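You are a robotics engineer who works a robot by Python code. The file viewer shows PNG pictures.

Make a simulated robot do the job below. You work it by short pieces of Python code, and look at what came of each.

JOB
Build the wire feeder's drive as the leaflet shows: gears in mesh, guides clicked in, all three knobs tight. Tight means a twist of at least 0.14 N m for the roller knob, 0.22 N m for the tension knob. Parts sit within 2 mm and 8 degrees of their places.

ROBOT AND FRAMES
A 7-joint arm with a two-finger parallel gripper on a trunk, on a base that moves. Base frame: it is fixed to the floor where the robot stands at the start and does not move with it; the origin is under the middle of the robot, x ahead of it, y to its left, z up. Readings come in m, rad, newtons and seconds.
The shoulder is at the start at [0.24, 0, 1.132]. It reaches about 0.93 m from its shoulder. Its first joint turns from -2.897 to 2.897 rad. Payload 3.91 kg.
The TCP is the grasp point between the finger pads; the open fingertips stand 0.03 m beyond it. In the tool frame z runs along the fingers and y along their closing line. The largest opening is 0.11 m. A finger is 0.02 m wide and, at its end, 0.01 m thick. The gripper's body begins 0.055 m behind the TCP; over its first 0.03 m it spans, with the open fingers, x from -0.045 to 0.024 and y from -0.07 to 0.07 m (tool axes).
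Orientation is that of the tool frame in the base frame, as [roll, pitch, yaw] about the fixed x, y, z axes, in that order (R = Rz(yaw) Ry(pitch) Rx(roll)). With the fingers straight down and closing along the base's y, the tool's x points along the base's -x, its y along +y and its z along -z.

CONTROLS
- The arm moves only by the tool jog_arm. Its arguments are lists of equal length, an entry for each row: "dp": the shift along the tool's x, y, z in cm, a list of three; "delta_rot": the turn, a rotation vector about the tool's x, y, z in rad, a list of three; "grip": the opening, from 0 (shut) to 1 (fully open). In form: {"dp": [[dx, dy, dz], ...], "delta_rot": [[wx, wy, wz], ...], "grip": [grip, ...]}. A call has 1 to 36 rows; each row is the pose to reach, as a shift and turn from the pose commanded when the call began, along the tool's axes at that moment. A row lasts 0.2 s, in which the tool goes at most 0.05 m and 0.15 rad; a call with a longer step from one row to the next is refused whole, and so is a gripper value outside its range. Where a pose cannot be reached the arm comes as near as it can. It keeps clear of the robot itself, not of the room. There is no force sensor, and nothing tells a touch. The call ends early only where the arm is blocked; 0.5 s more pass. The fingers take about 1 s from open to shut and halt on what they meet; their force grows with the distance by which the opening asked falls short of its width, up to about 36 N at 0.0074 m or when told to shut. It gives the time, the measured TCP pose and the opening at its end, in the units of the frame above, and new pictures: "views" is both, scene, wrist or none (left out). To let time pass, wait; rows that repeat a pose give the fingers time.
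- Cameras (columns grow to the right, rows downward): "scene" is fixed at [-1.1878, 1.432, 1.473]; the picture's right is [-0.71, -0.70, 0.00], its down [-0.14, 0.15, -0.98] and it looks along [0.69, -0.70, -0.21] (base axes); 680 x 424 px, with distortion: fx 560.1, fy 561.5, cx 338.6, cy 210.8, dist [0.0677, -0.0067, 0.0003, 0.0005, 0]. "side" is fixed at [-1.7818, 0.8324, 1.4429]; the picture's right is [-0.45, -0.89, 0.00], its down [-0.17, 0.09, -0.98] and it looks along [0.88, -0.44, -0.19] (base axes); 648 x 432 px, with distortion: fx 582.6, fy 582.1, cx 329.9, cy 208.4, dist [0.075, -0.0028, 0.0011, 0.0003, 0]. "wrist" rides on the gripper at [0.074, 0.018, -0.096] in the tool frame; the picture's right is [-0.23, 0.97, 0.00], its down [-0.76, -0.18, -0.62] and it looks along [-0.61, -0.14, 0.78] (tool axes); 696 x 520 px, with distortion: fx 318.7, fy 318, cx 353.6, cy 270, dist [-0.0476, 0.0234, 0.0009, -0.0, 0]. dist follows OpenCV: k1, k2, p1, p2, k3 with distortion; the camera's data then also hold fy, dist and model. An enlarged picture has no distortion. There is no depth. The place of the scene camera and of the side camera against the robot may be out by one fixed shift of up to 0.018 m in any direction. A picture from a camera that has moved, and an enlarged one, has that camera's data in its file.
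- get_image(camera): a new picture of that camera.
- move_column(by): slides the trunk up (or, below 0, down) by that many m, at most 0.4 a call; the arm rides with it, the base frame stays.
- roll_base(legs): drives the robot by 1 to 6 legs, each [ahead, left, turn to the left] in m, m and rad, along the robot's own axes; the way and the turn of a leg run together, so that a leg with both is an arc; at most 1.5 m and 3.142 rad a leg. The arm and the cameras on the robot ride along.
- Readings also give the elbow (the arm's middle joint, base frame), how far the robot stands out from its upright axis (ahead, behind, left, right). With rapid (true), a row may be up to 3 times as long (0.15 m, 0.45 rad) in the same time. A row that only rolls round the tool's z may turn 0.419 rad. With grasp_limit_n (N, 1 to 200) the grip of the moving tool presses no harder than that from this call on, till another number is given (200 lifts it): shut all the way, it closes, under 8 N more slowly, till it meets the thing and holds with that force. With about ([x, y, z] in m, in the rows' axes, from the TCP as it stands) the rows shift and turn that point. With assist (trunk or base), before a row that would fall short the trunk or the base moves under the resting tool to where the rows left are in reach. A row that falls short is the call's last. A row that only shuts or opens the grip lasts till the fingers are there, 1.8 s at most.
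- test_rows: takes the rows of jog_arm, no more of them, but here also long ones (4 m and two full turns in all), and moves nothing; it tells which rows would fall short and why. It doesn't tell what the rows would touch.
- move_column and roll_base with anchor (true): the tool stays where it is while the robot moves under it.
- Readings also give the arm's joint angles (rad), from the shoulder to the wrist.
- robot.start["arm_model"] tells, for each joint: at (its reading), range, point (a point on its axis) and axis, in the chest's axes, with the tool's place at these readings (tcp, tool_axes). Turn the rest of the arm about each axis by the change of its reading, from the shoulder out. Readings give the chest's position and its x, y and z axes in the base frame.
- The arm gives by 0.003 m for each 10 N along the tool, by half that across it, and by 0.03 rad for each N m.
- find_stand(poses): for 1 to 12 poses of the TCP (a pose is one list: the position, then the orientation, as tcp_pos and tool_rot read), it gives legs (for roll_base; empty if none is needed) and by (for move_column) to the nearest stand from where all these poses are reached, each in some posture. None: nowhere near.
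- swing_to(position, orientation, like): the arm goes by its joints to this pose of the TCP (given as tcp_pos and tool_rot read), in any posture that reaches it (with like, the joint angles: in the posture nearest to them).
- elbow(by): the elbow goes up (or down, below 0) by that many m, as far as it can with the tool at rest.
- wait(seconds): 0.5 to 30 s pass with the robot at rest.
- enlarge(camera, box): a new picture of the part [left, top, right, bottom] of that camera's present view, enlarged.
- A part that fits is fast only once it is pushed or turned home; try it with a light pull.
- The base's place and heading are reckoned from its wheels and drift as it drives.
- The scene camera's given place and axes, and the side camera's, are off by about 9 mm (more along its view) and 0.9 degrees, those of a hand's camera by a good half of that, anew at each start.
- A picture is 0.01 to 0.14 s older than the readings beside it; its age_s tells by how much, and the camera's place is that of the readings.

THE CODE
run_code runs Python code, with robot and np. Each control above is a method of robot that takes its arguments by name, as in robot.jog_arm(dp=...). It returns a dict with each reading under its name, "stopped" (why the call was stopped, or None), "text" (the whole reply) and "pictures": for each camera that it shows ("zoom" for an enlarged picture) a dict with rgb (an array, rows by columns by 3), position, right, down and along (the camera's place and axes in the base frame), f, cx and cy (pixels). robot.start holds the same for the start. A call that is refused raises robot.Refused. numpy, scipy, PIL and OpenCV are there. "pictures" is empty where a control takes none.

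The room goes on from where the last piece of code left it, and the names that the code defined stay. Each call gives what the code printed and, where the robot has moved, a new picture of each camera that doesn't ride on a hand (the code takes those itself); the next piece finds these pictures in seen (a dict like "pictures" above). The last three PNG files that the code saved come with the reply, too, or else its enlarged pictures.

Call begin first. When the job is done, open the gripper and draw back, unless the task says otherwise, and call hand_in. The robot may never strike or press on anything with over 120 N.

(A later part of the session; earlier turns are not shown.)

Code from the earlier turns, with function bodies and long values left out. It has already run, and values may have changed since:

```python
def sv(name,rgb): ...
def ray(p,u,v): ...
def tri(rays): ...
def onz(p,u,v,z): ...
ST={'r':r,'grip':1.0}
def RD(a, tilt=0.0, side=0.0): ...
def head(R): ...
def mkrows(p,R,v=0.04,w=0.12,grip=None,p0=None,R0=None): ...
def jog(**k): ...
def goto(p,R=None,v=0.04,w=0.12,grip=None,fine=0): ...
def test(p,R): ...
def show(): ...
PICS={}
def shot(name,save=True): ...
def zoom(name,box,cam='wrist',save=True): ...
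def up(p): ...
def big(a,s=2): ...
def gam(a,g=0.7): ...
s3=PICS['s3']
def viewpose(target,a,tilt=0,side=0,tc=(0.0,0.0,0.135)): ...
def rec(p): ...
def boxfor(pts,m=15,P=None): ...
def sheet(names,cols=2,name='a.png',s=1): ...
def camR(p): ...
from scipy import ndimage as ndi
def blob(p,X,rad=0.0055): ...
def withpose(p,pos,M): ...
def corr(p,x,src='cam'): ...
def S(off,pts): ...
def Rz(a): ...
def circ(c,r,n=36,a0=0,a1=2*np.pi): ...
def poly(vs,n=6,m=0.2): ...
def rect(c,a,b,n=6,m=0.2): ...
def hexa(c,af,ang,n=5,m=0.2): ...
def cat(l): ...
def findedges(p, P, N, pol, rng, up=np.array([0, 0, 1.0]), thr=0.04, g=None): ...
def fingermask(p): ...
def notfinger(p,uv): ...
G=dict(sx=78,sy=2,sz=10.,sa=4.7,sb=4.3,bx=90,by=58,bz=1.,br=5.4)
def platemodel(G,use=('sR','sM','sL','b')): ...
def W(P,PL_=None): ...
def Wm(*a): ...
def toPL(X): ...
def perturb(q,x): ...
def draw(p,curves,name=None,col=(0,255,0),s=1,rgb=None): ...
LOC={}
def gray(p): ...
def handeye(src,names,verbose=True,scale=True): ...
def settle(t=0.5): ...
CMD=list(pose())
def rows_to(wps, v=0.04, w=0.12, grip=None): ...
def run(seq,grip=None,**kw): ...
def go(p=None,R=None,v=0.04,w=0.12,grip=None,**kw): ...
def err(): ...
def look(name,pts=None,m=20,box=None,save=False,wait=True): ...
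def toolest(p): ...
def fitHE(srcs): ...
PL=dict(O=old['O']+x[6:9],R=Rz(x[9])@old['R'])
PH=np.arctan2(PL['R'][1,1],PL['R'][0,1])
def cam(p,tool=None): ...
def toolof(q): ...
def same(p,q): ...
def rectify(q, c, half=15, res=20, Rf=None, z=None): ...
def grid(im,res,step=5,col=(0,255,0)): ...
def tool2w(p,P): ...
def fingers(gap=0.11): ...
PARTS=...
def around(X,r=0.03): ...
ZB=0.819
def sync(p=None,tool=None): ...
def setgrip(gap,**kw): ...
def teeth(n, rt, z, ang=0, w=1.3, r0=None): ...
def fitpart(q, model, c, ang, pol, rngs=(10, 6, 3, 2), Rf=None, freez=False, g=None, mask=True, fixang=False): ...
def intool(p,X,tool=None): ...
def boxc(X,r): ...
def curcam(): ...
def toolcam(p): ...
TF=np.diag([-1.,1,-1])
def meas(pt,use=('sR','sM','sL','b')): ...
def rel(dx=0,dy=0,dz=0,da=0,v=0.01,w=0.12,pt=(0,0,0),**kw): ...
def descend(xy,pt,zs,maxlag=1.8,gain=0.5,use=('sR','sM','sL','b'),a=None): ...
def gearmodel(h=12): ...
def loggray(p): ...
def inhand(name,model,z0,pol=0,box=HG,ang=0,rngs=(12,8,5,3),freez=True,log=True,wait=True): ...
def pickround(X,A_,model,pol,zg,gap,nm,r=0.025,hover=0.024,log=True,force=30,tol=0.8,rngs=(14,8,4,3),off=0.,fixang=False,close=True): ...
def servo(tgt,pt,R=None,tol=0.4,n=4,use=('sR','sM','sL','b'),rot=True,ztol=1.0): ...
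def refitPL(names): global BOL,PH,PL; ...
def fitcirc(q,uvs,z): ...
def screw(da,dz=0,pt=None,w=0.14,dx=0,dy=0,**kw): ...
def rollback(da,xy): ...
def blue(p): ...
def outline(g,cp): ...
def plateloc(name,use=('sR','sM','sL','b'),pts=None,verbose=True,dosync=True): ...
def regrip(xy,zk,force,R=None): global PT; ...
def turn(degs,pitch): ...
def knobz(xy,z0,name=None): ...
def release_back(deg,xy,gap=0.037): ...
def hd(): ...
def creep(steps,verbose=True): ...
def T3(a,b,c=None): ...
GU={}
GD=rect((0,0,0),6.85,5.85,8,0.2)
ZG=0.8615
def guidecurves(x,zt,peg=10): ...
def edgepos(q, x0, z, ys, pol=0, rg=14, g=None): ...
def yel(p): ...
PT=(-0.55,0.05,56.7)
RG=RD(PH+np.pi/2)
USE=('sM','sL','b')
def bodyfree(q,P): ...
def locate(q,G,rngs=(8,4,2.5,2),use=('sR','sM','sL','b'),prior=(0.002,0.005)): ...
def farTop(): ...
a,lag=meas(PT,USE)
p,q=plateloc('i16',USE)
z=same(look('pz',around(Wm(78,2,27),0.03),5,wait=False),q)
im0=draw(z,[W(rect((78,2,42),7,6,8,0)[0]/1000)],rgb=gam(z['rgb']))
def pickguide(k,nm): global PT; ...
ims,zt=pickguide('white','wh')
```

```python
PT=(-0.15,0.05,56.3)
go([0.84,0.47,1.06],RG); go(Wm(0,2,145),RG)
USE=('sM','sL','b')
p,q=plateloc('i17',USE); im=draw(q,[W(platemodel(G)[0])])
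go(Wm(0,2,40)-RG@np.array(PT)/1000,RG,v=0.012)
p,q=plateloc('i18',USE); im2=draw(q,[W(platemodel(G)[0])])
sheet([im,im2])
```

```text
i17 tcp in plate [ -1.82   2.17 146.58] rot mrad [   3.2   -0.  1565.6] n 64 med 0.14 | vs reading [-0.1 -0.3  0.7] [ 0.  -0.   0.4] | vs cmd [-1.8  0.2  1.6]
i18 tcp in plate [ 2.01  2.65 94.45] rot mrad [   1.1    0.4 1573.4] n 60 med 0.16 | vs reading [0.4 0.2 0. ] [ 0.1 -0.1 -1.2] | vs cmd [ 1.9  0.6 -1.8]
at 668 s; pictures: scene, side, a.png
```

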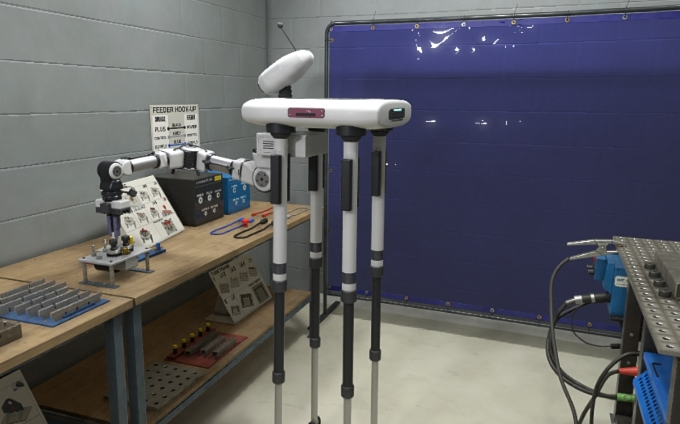

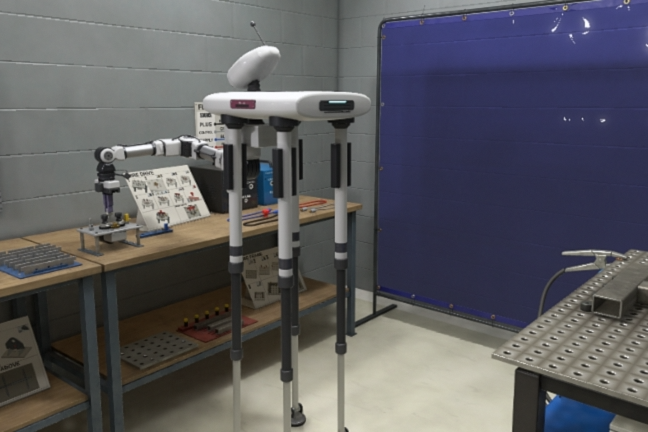

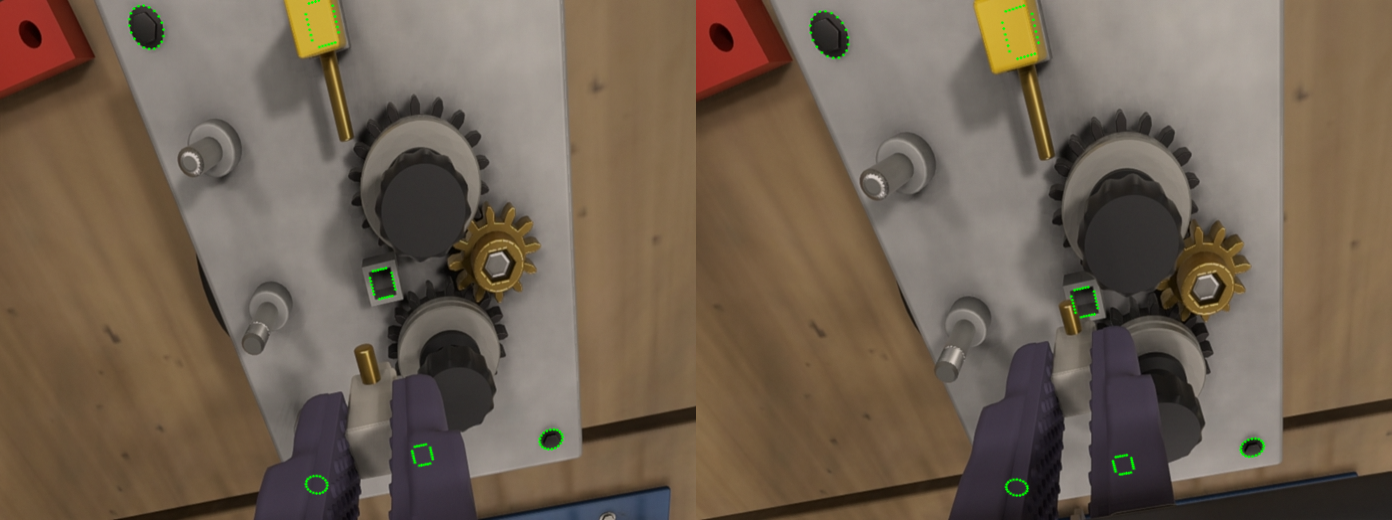

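```python
USE=('b',)
ST['fresh']=ST['r']['time']; ST['last']='i18'
go(Wm(0,2,20)-RG@np.array(PT)/1000,RG,v=0.006)
servo(np.array([0,2,15.]),PT,RG,tol=0.4,n=6,use=USE)
q=LOC[ST['last']][0]; z=same(look('hb',box=[300,130,410,240],wait=False),q)
ims=[draw(q,[W(platemodel(G)[0])]),draw(z,[W(platemodel(G)[0])],rgb=gam(z['rgb']))]
res_=descend((0,2),PT,[13,11.5,10,8,6,4,2.3],maxlag=1.8,use=USE)
z=look('hb2',box=[300,130,410,240],wait=False)
sheet(ims+[gam(z['rgb'])])
```

```text
pt [-0.49  2.29 20.61] err [-0.49  0.29  5.61] rot [ 0.3 -0.2  2.2] n 33
  pt [-0.18  1.21 14.22] err [-0.18 -0.79 -0.78] rot [0.1 0.1 2.5] n 24
  pt [-0.15  1.17 15.18] err [-0.15 -0.83  0.18] rot [-0.1  0.4  2.6] n 26
  pt [-0.51  2.06 15.09] err [-0.51  0.06  0.09] rot [0.9 0.5 2.7] n 25
  pt [ 0.39  2.36 14.08] err [ 0.39  0.36 -0.92] rot [0.8 0.2 2.3] n 24
  pt [ 0.36  2.35 15.96] err [0.36 0.35 0.96] rot [0.6 0.1 2.6] n 26
  pt [ 0.31  2.35 14.95] err [ 0.31  0.35 -0.05] rot [ 0.3 -0.5  2.3] n 26
  pt [ 0.32  2.41 12.86] lag [ 0.16  0.24 -0.14] rot [ 0.2  1.  -0.4] n 22 rd [0.2 0.4 0.5] gap 0.0107
  pt [-0.6   2.02 11.81] lag [-0.59  0.06  0.31] rot [-0.2  0.6  0.2] n 20 rd [ 0.1 -0.3  0.1] gap 0.0107
  pt [-0.27  2.53  9.37] lag [-0.56  0.58 -0.63] rot [ 1.9 -0.  -1. ] n 16 rd [-0.  -0.7  0.5] gap 0.0107
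  pt [0.12 1.99 7.21] lag [-0.31  0.3  -0.79] rot [2.5 1.2 1.3] n 16 rd [ 0.2 -0.5  0.5] gap 0.0107
  pt [-0.01  2.01  5.44] lag [-0.38  0.31 -0.56] rot [ 2.2 -0.5 -8.5] n 17 rd [ 0.8 -0.3  0.7] gap 0.0107
  pt [0.34 1.89 3.87] lag [-0.04  0.19 -0.13] rot [ 2.3 -1.  -8.6] n 18 rd [ 0.6 -0.6  0.6] gap 0.0107
  pt [0.09 2.32 1.8 ] lag [-0.11  0.57 -0.5 ] rot [ 0.5  1.  -9.2] n 17 rd [ 0.1 -0.5  0.6] gap 0.0107
at 682 s; pictures: scene, side, a.png
```

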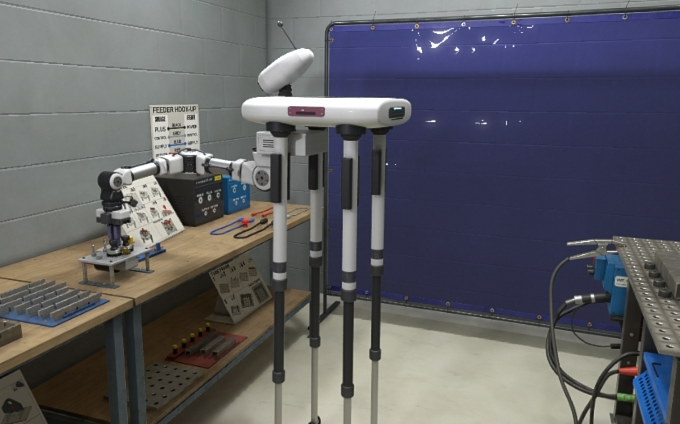

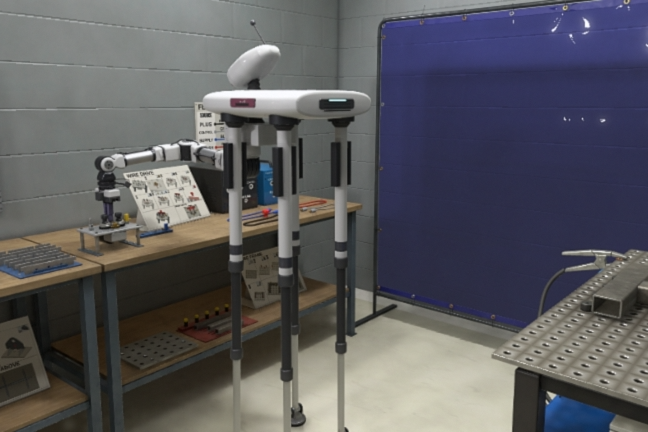

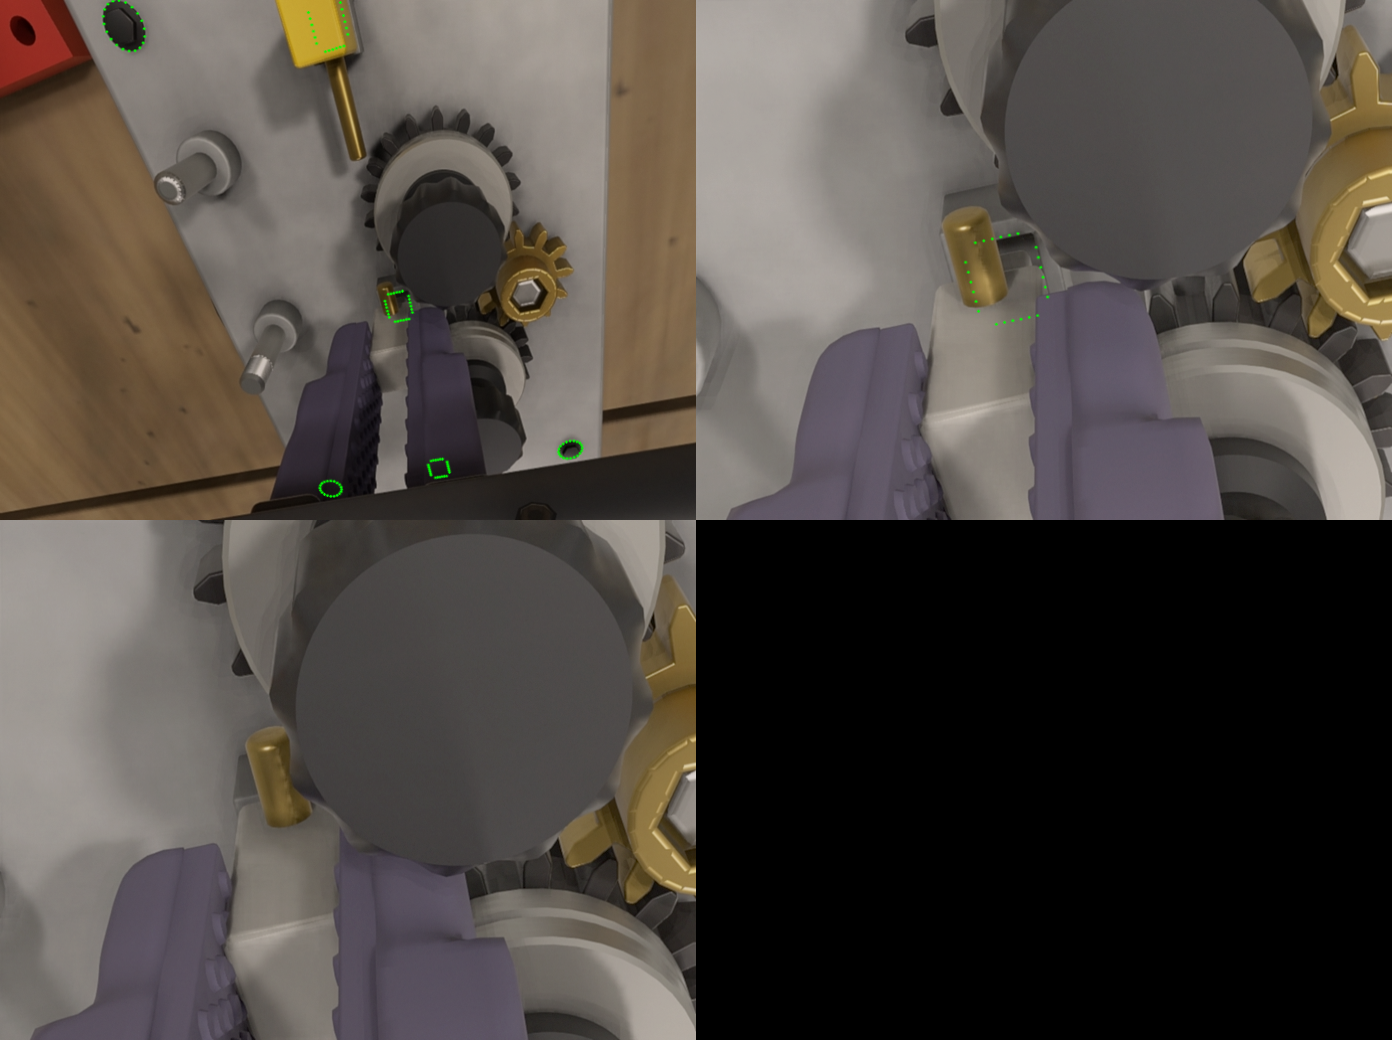

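```python
def clickin():
    for i in range(3):
        r=rel(dz=-3,v=0.002); a,lag=meas(PT,USE)
        if r['stopped'] or lag[2]>7.5: break
    z0=a[2]
    rel(dz=lag[2]+1.5,v=0.003); a,lag=meas(PT,USE)
    rel(dz=1.3,v=0.002); a,lag=meas(PT,USE); held=a[2]-z0<0.6; print('held',held)
    rel(dz=lag[2]-4,v=0.002); a,lag=meas(PT,USE)
    rel(dz=lag[2],dx=lag[0]*0.5,dy=lag[1]*0.5,v=0.003)
    return held
held=clickin()
z=look('hb3',box=[300,130,410,240])
sheet([gam(PICS['hb2']['rgb']),gam(z['rgb'])])
```

```text
pt [0.09 2.29 1.85] lag [-0.11  0.54  2.55] rot [ 0.5  0.9 -9.3] n 17 rd [ 0.1 -0.5  0.6] gap 0.0107
  pt [0.14 2.29 1.78] lag [-0.07  0.54  5.48] rot [ 0.8  0.1 -9.4] n 17 rd [ 0.  -0.5  0.6] gap 0.0107
  pt [0.13 2.28 1.8 ] lag [-0.07  0.53  8.5 ] rot [ 1.1  0.2 -9.4] n 17 rd [ 0.1 -0.5  0.6] gap 0.0107
  pt [0.23 2.21 1.65] lag [ 0.02  0.46 -1.64] rot [-0.9 -0.3 -7.9] n 17 rd [-0.  -0.6  0.7] gap 0.0107
  pt [0.23 2.19 1.68] lag [ 0.02  0.44 -2.92] rot [-1.1 -0.4 -7.9] n 17 rd [-0.1 -0.5  0.7] gap 0.0107
held True
  pt [0.23 2.23 1.65] lag [0.02 0.48 3.98] rot [ 1.7  0.1 -8.4] n 17 rd [-0.  -0.5  0.7] gap 0.0107
at 690 s; pictures: scene, side, a.png
```

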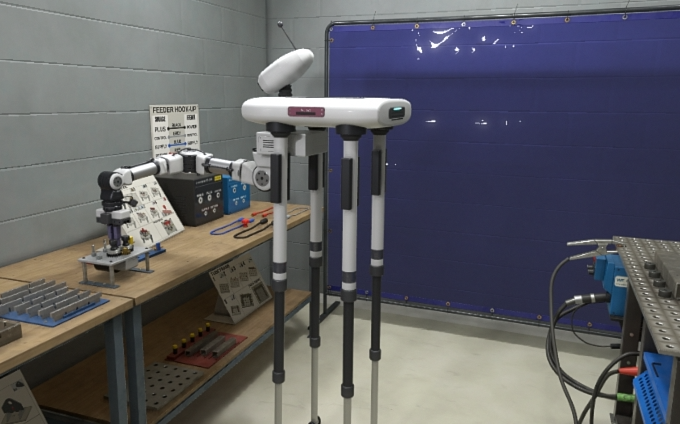

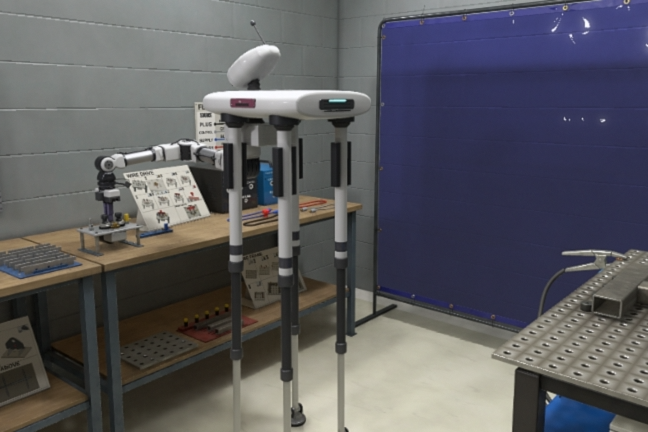

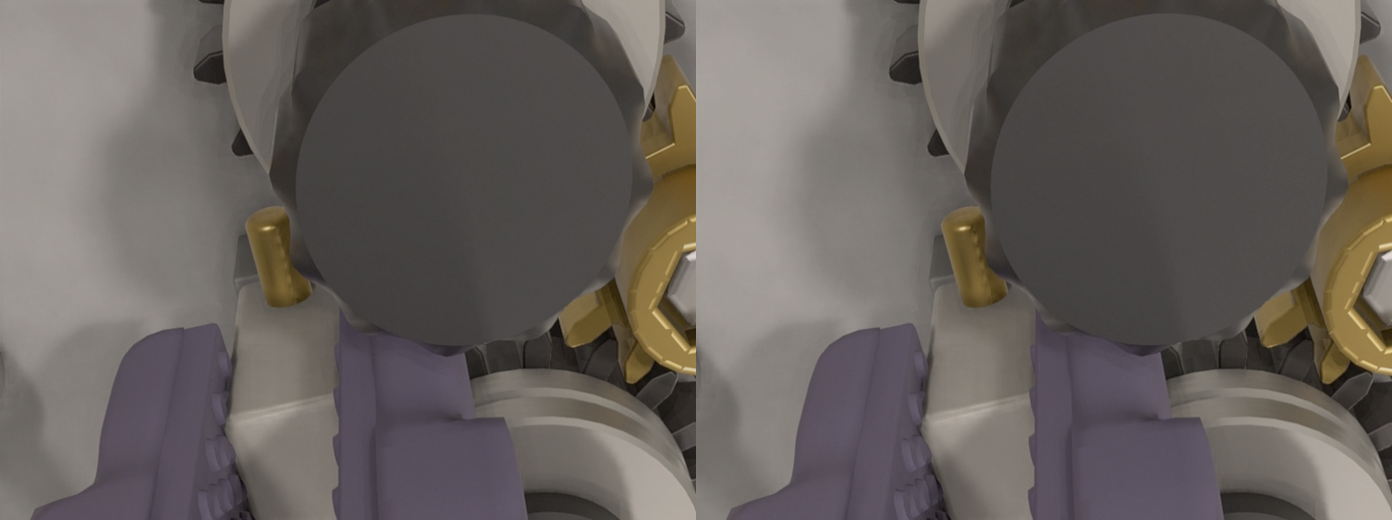

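```python
setgrip(0.021); rel(dz=45,v=0.006); rel(dz=35,v=0.03)
p,q=plateloc('i19',USE); z=same(look('pz',around(Wm(0,2,27),0.03),5,wait=False),q)
im0=draw(z,[W(rect((0,2,42),7,6,8,0)[0]/1000)],rgb=gam(z['rgb']))
ims,zt=pickguide('blue','bl')
sheet([im0]+ims[-3:])
```

```text
i19 tcp in plate [  0.24   1.17 137.9 ] rot mrad [  -0.1   -0.5 1564.7] n 40 med 0.12 | vs reading [ 0.   0.1 -0.8] [ 0.1 -0.2  0.5] | vs cmd [-0.1 -0.9 -0. ]
bl 0 [0.9345 0.3395 0.8615] 114.08 (32, 0.78) [ 0.22 -0.37 37.27]
bl 1 [0.9339 0.3402 0.8615] 114.08 (27, 0.33) [ 0.35  0.88 17.5 ]
bl 2 [0.9332 0.3407 0.8615] 114.08 (26, 0.4) [ 0.15  0.87 16.58]
bl 3 [0.9336 0.3396 0.8615] 114.08 (25, 0.35) [ 0.45  0.91 15.16]
t 704.8 tcp [0.9336 0.3402 0.8768] head 1.9866 z [ 0.003   0.0046 -1.    ] gap 0.0106 q [0.759, 1.588, -1.784, 1.758, 1.545, -1.353, -0.595] elbow [0.8361, -0.0004, 1.1579] trunk [-0.675, 0.007]
zt 15.158813245562342
t 708.0 tcp [0.9358 0.3397 1.015 ] head 1.9876 z [-0.0011 -0.0016 -1.    ] gap 0.0106 q [0.785, 1.747, -1.573, 1.765, 1.744, -1.538, -0.618] elbow [0.8286, -0.0041, 1.2266] trunk [-0.675, 0.007]
far top [-6.31 -6.31 -6.31 -6.65 -7.32] near bottom [6.74 6.73 6.73 6.59 6.65 6.65 6.65]
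at 708 s; pictures: scene, side, a.png
```

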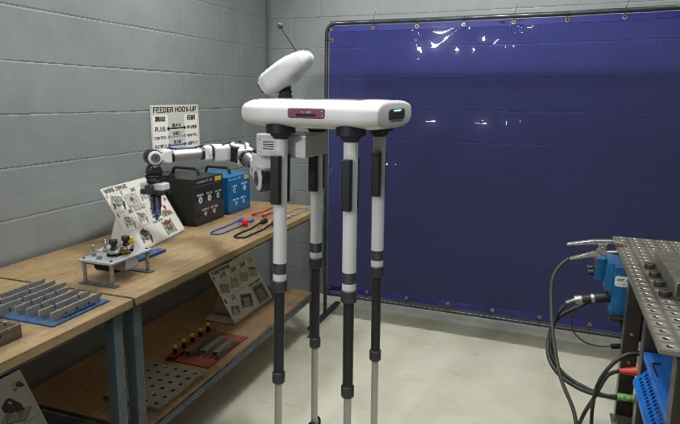

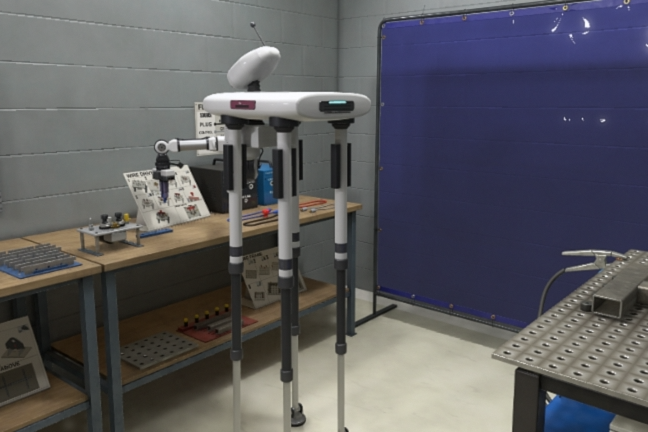

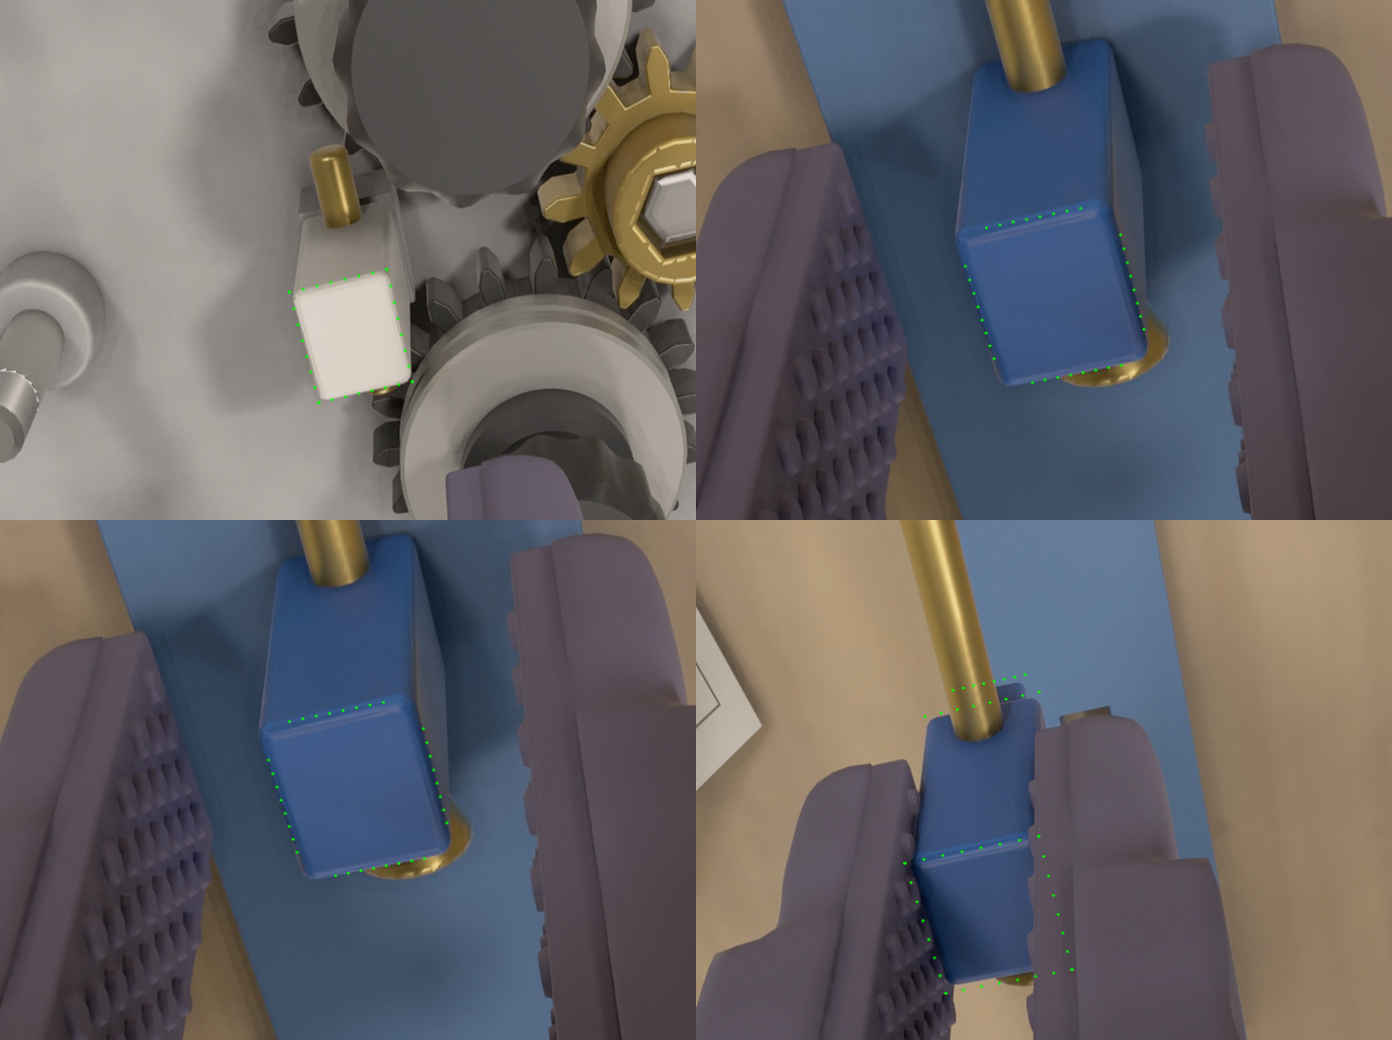

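```python
PT=(0.0,0.1,55.5)
go([0.84,0.47,1.06],RG); go(Wm(-78,2,150),RG); go(Wm(-78,2,110),RG,v=0.02)
p,q=plateloc('i20',('sL','b')); im=draw(q,[W(platemodel(G)[0])])
go(Wm(-78,2,22)-RG@np.array(PT)/1000,RG,v=0.008)
servo(np.array([-78,2,15.]),PT,RG,tol=0.4,n=6,use=USE)
q=LOC[ST['last']][0]; z=same(look('hb',box=[300,130,410,240],wait=False),q)
ims=[im,draw(q,[W(platemodel(G)[0])]),draw(z,[W(platemodel(G)[0])],rgb=gam(z['rgb']))]
res_=descend((-78,2),PT,[13,11.5,10,8,6,4,2.3],maxlag=1.8,use=USE)
z=look('hb2',box=[300,130,410,240],wait=False)
sheet(ims+[gam(z['rgb'])])
```

```text
i20 tcp in plate [-77.3   -1.5  110.04] rot mrad [   6.7   -3.8 1574. ] n 62 med 0.17 | vs reading [-0.2 -0.4  0.2] [0.3 0.2 0.2] | vs cmd [ 0.7 -3.5  0. ]
  pt [-78.05   3.47  21.58] err [-0.05  1.47  6.58] rot [-0.9 -2.3  2.8] n 40
  pt [-78.16   3.58  15.64] err [-0.16  1.58  0.64] rot [-1.3 -2.5  3.5] n 40
  pt [-78.69   2.32  14.66] err [-0.69  0.32 -0.34] rot [-2.1 -0.8  3.2] n 40
  pt [-78.7    2.32  14.65] err [-0.7   0.32 -0.35] rot [-2.2 -0.8  3.3] n 40
  pt [-77.41   1.69  15.66] err [ 0.59 -0.31  0.66] rot [-1.2 -1.5  2.7] n 40
  pt [-77.37   1.66  14.69] err [ 0.63 -0.34 -0.31] rot [-1.3 -1.5  3.2] n 40
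  pt [-77.36   1.66  14.76] err [ 0.64 -0.34 -0.24] rot [-1.3 -1.5  3.2] n 40
  pt [-77.44   1.63  12.54] lag [ 0.24 -0.2  -0.46] rot [ 0.  -0.1  0.1] n 40 rd [-0.1 -0.5 -0.1] gap 0.0106
  pt [-78.65   2.3   10.5 ] lag [-0.68  0.28 -1.  ] rot [ 0.1 -0.4 -0. ] n 40 rd [ 0.8 -0.4 -0. ] gap 0.0106
  pt [-78.64   2.23   9.96] lag [-1.    0.36 -0.04] rot [ 0.4 -0.4  0.2] n 40 rd [ 0.9 -0.5  0.1] gap 0.0106
  pt [-78.4    2.04   7.04] lag [-1.08  0.28 -0.96] rot [-0.7 -0.7  0.2] n 40 rd [ 0.3 -0.6  0.3] gap 0.0106
  pt [-78.45   1.97   5.11] lag [-1.33  0.24 -0.89] rot [-0.4 -0.4  0.2] n 40 rd [ 0.1 -0.6  0.4] gap 0.0106
  pt [-78.08   2.12   3.15] lag [-1.19  0.37 -0.85] rot [-0.2  2.5 -0.5] n 40 rd [ 0.3  0.2 -0.1] gap 0.0106
  pt [-78.41   1.93   2.07] lag [-1.55  0.24 -0.23] rot [-0.2  1.3 -0.7] n 40 rd [ 0.3  0.4 -0.1] gap 0.0106
at 728 s; pictures: scene, side, a.png
```

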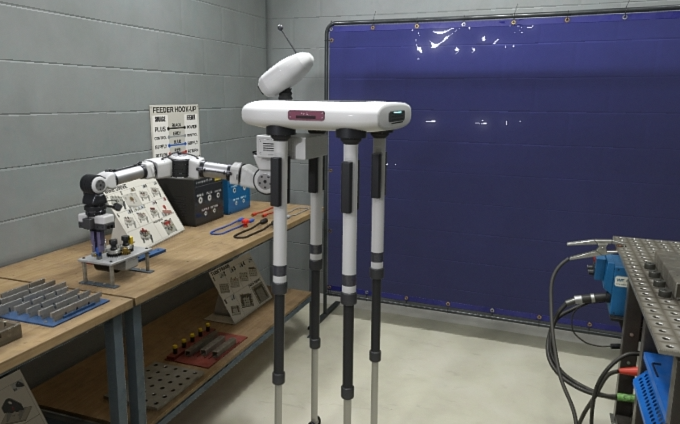

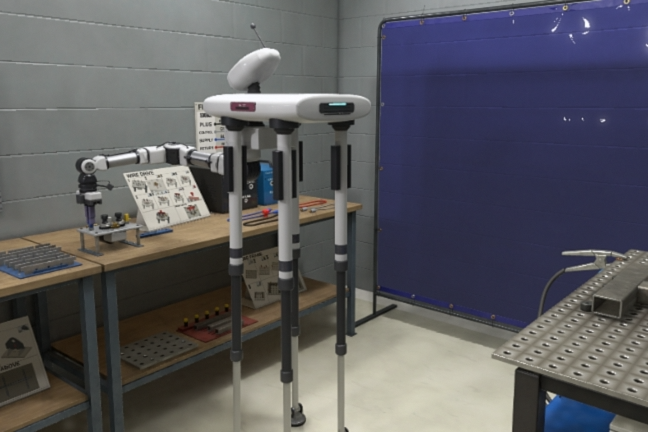

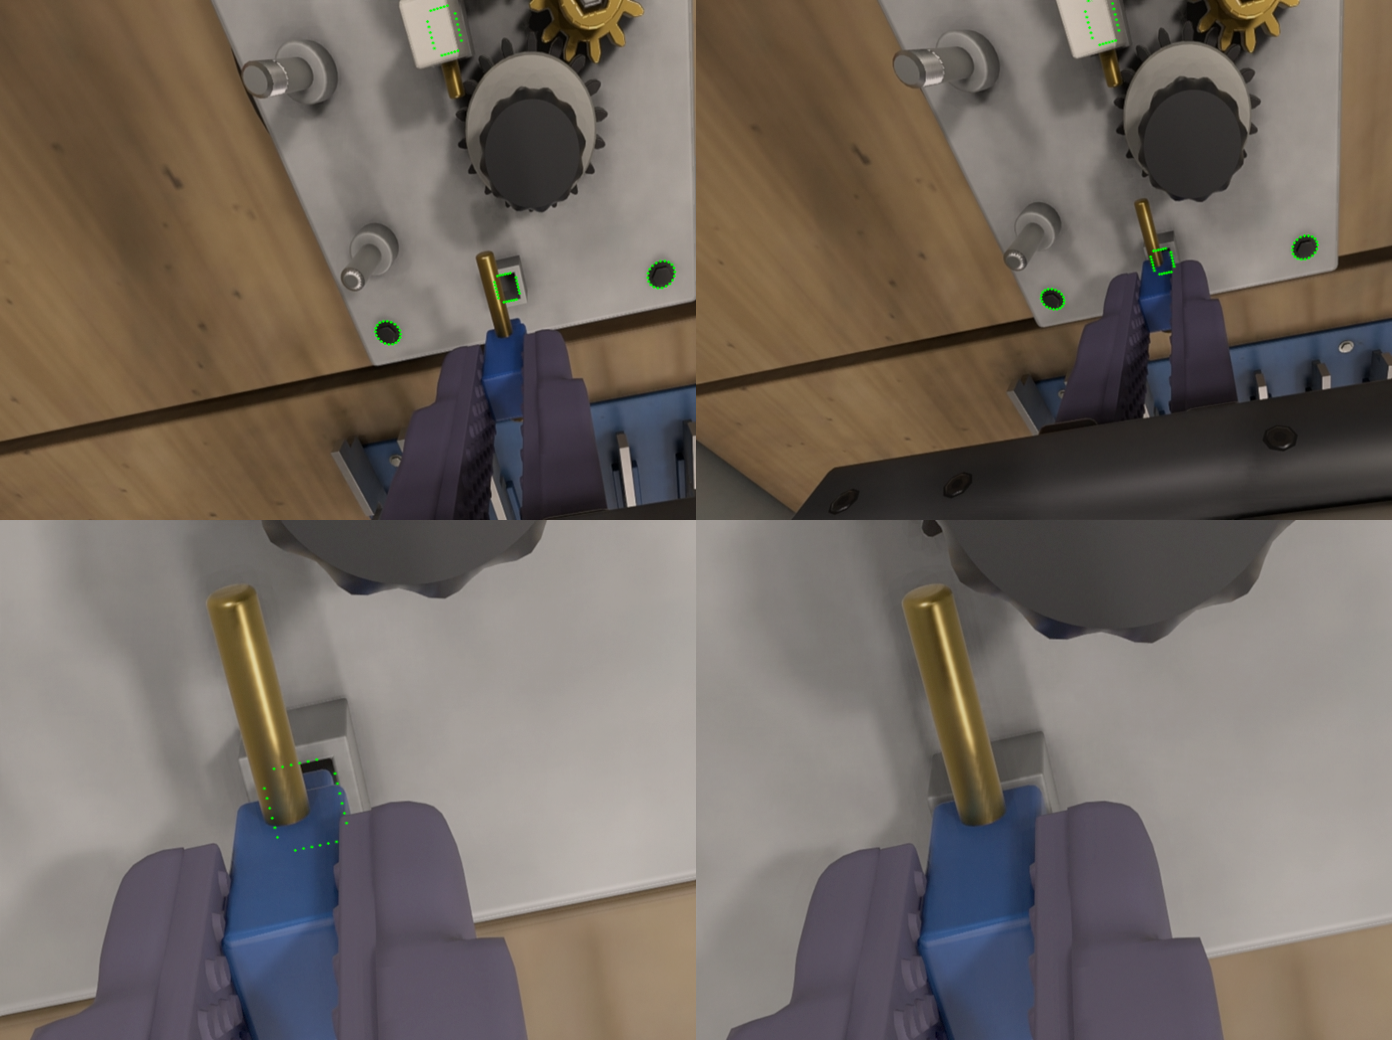

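```python
held=clickin()
if held:
    setgrip(0.022); rel(dz=25,v=0.008); rel(dz=60,v=0.03,grip=0.6)
    go(Wm(0,0,150),RD(PH)); p,q=plateloc('i21',USE)
    im0=draw(q,[W(rect((x,2,42),7,6,8,0)[0]/1000) for x in(-78,0,78)]+[W(circ((x,-18,59.85),12,24)[0]/1000) for x in(-30,30)],rgb=gam(q['rgb']))
    X=PARTS['arm'].copy()
    p_,R_=viewpose(X,PH+0.3,0,0,(0,0,0.18)); print(test(p_,R_)); go(p_,R_)
    p=look('a1',around(X,0.085),5); sync(p); show()
    sheet([im0,gam(p['rgb'])])
```

```text
pt [-78.34   1.9    2.11] lag [-1.49  0.21  2.81] rot [ 1.3  0.3 -0.3] n 40 rd [ 0.3  0.4 -0.1] gap 0.0106
  pt [-78.3    1.88   2.11] lag [-1.45  0.19  5.81] rot [ 1.   1.8 -0.8] n 40 rd [ 0.2  0.4 -0.1] gap 0.0106
  pt [-78.43   1.95   2.07] lag [-1.58  0.26  8.77] rot [ 0.8  1.8 -0.6] n 40 rd [ 0.3  0.4 -0.1] gap 0.0106
  pt [-78.44   1.94   2.06] lag [-1.58  0.25 -1.51] rot [-0.   1.6 -0.5] n 40 rd [ 0.3  0.4 -0.1] gap 0.0106
  pt [-78.34   1.9    2.12] lag [-1.49  0.21 -2.76] rot [-0.1 -0.2 -0.3] n 40 rd [ 0.3  0.5 -0.1] gap 0.0106
held True
  pt [-78.31   1.91   2.11] lag [-1.46  0.22  3.99] rot [ 0.9  1.9 -0.8] n 40 rd [ 0.2  0.4 -0.1] gap 0.0106
i21 tcp in plate [ -0.49  -0.4  148.79] rot mrad [ 3.2 -2.3 -3.7] n 60 med 0.18 | vs reading [-0.7 -0.1  0.3] [-0.   0.1  0.5] | vs cmd [-0.5 -0.4 -1.2]
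every row is in reach
t 744.7 tcp [0.9451 0.5815 1.025 ] head 0.7196 z [-0.0043  0.0064 -1.    ] gap 0.0657 q [0.061, 1.773, -1.721, 0.97, 1.827, -1.56, 0.567] elbow [0.8117, 0.2452, 1.2243] trunk [-0.671, 0.012]
at 745 s; pictures: scene, side, a.png
```

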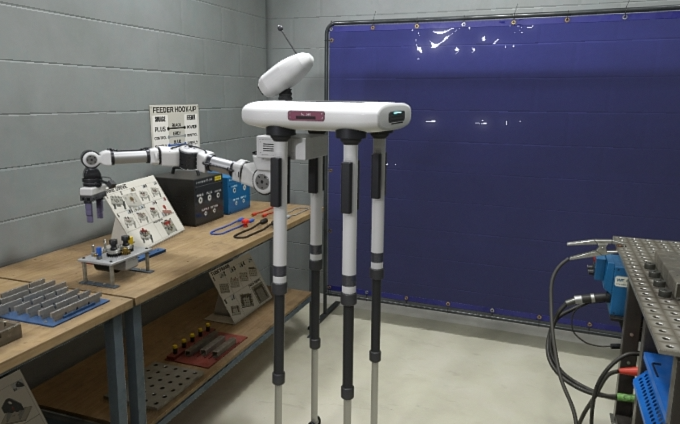

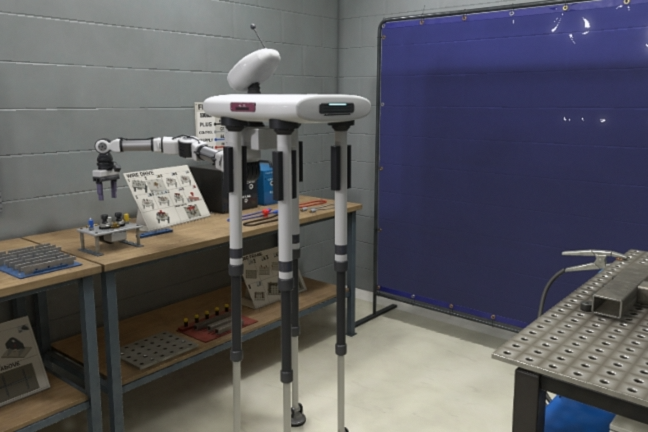

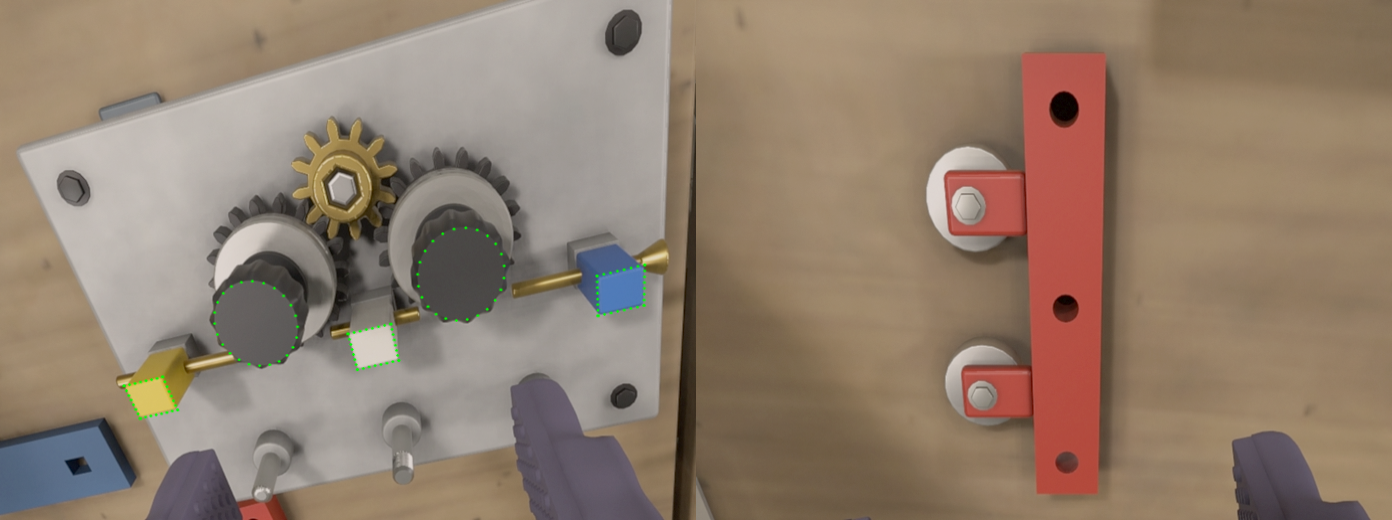

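```python
print('leaflet corners',onz(s3,191,68,ZB),onz(s3,287,218,ZB))
go(CMD[0],RD(2.2)); p_,R_=viewpose(X,np.radians(208),0,0,(0,0,0.17)); print(test(p_,R_)); go(p_,R_)
p=look('a2',around(X,0.085),5); sync(p); show()
sv('a.png',gam(p['rgb']))
```

```text
leaflet corners [0.9749 0.409  0.819 ] [1.1367 0.5156 0.819 ]
every row is in reach
t 751.0 tcp [0.9431 0.5815 1.0139] head -2.6506 z [ 0.0035 -0.0045 -1.    ] gap 0.0657 q [0.07, 1.705, -1.616, 0.986, 1.703, -1.607, -2.323] elbow [0.816, 0.2412, 1.2007] trunk [-0.671, 0.012]
at 751 s; pictures: scene, side, a.png
```

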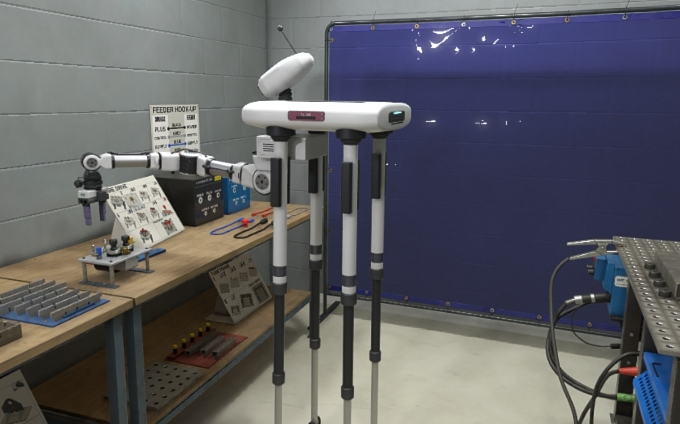

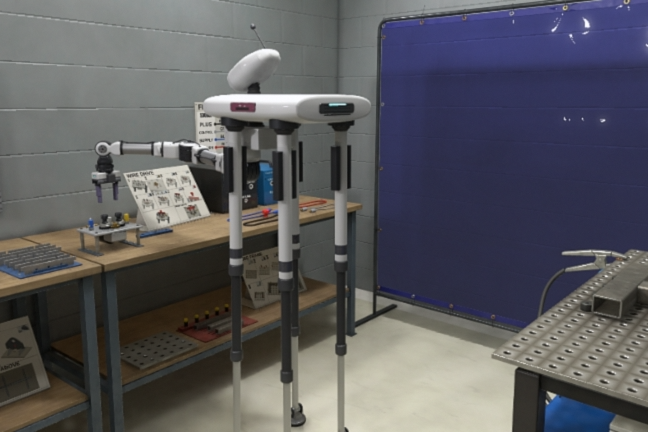

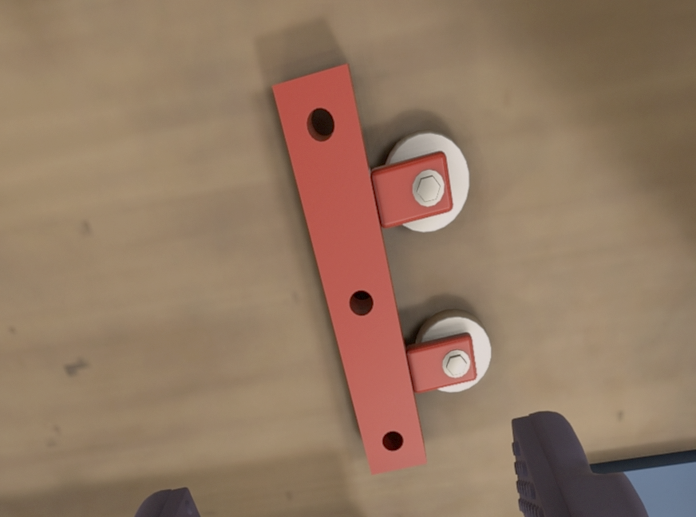

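```python
A1=cam(PICS['a1']);A2=cam(PICS['a2'])
pr={'hA':((1064,109),(392,441)),'hM':((1066,308),(361,303)),'hB':((1067,462),(320,124)),'c1':((1023,53),(426,464)),'c2':((1106,53),(371,473)),'c3':((1098,493),(273,86)),'c4':((1037,493),(348,64)),'b1':((968,206),(456,364)),'b2':((982,396),(428,189))}
AP={}
for k,(u,v) in pr.items():
    AP[k],e=tri([ray(A1,u[0]-696,u[1]),ray(A2,*v)]); print(k,AP[k],np.round(e[0]*1000,2))
d=AP['hA']-AP['hB']; AA=np.arctan2(d[1],d[0])%(2*np.pi); print(np.degrees(AA),np.linalg.norm(d))
for k in AP: print(k,((AP[k]-AP['hM'])@Rz(AA)*1000).round(1))
sv('a.png',grid(gam(rectify(A2,AP['hM'],75,9,Rz(AA))),9)[200:900])
```

```text
hA [0.8967 0.5561 0.8433] 0.17
hM [0.9449 0.5822 0.844 ] 0.37
hB [0.9931 0.6082 0.8446] 0.33
c1 [0.8907 0.5397 0.8436] 0.31
c2 [0.8795 0.5605 0.8412] 0.28
c3 [0.9986 0.6244 0.845 ] 0.59
c4 [1.0098 0.6036 0.8451] 0.63
b1 [0.9331 0.5413 0.8431] 0.23
b2 [0.9854 0.5697 0.8445] 0.21
208.35735674734389 0.1095929265371579
hA [54.9 -0.  -0.7]
hM [0. 0. 0.]
hB [-54.7  -0.    0.6]
c1 [67.9 11.6 -0.4]
c2 [ 67.9 -12.   -2.8]
c3 [-67.2 -11.7   1. ]
c4 [-67.2  12.    1. ]
b1 [29.8 30.3 -0.9]
b2 [-29.7  30.1   0.5]
at 751 s; pictures: a.png
```

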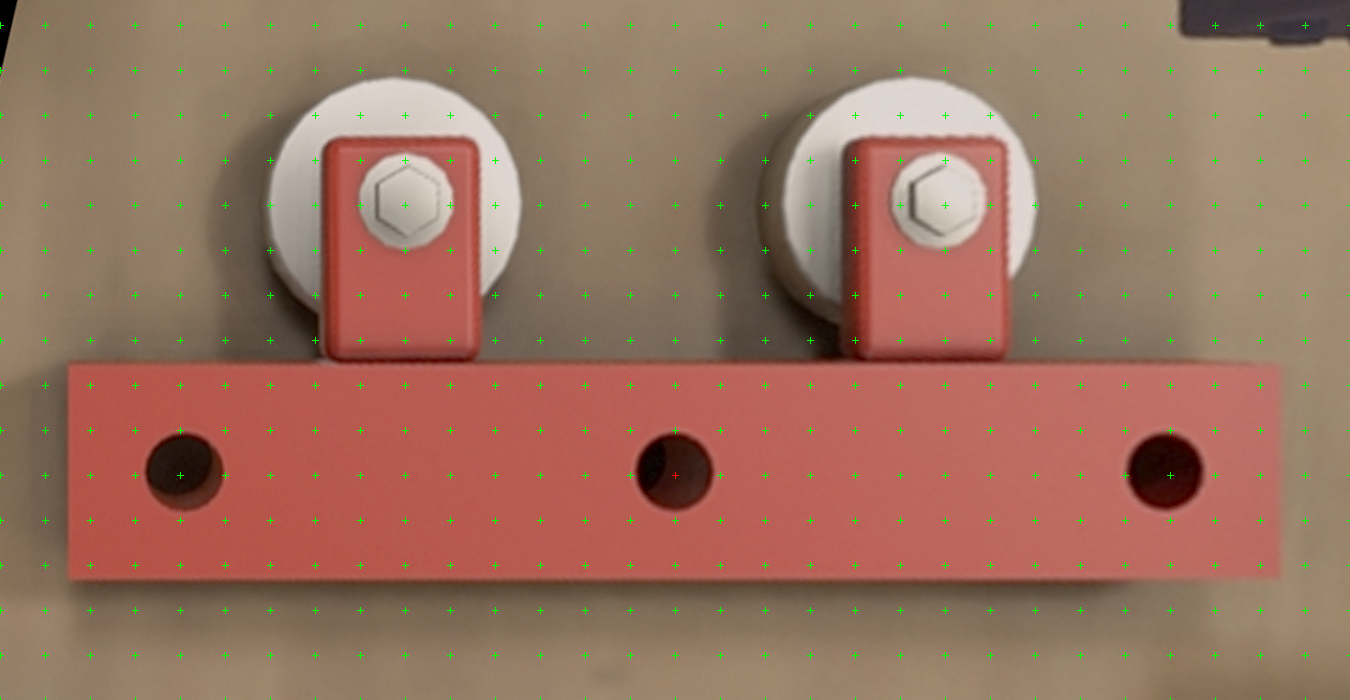

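```python
ARM=cat([circ((x,0,0),4.3,24) for x in(-55,0,55)])
def red(p): return ndi.gaussian_filter(p['rgb'][...,0].astype(float)/100,0.8)
for q in (A1,A2):
    c,a,P,st=fitpart(q,ARM,AP['hM'],AA,1,rngs=(5,3,2),freez=True,g=red(q)); print(c,np.degrees(a),st)
ZA=0.8415; X=c.copy(); X[2]=ZA
ok,ims,c,a=pickround(X,a,ARM,1,0.014,0.042,'a3',r=0.07,hover=0.025,tol=0.8,force=36,rngs=(8,5,3,2))
if ok:
    zt=(toolest(ST['lastpick'])[0][2]-ZA)*1000; print('zt',zt)
    go(CMD[0]+[0,0,0.02],v=0.005); go(CMD[0]+[0,0,0.14],v=0.025)
    p=look('a4',box=[230,30,460,330]); show(); q=toolcam(p)
    c,a,P,st=fitpart(q,ARM,[0,0,zt/1000],0,1,rngs=(10,5,3,2),Rf=TF,freez=True,g=red(q)); print(c*1000,np.degrees(a),st); ims.append(draw(q,[P],rgb=gam(p['rgb'])))
sheet(ims[-4:])
```

```text
[0.9451 0.5823 0.8415] 208.3802224285102 (72, 0.16)
[0.9445 0.5818 0.8414] 208.38584608422104 (72, 0.12)
a3 0 [0.9451 0.5826 0.8415] 208.35 (67, 0.22) [ 0.36 -0.1  38.7 ]
a3 1 [0.9446 0.5816 0.8415] 208.37 (40, 0.18) [ 0.62 -0.18 14.03]
t 756.9 tcp [0.9441 0.5818 0.8561] head -2.6466 z [-0.0005 -0.0032 -1.    ] gap 0.0236 q [0.049, 1.477, -1.705, 0.942, 1.573, -1.408, -2.344] elbow [0.8137, 0.2501, 1.1174] trunk [-0.671, 0.012]
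zt 14.028497219713554
t 760.3 tcp [0.9433 0.5833 1.0172] head -2.6466 z [-0.0015 -0.0015 -1.    ] gap 0.0236 q [0.065, 1.7, -1.606, 0.976, 1.698, -1.616, -2.334] elbow [0.8162, 0.2455, 1.2007] trunk [-0.671, 0.012]
[ 0.4695  0.0689 14.3486] 0.24454539964401611 (46, 0.27)
at 760 s; pictures: scene, side, a.png
```

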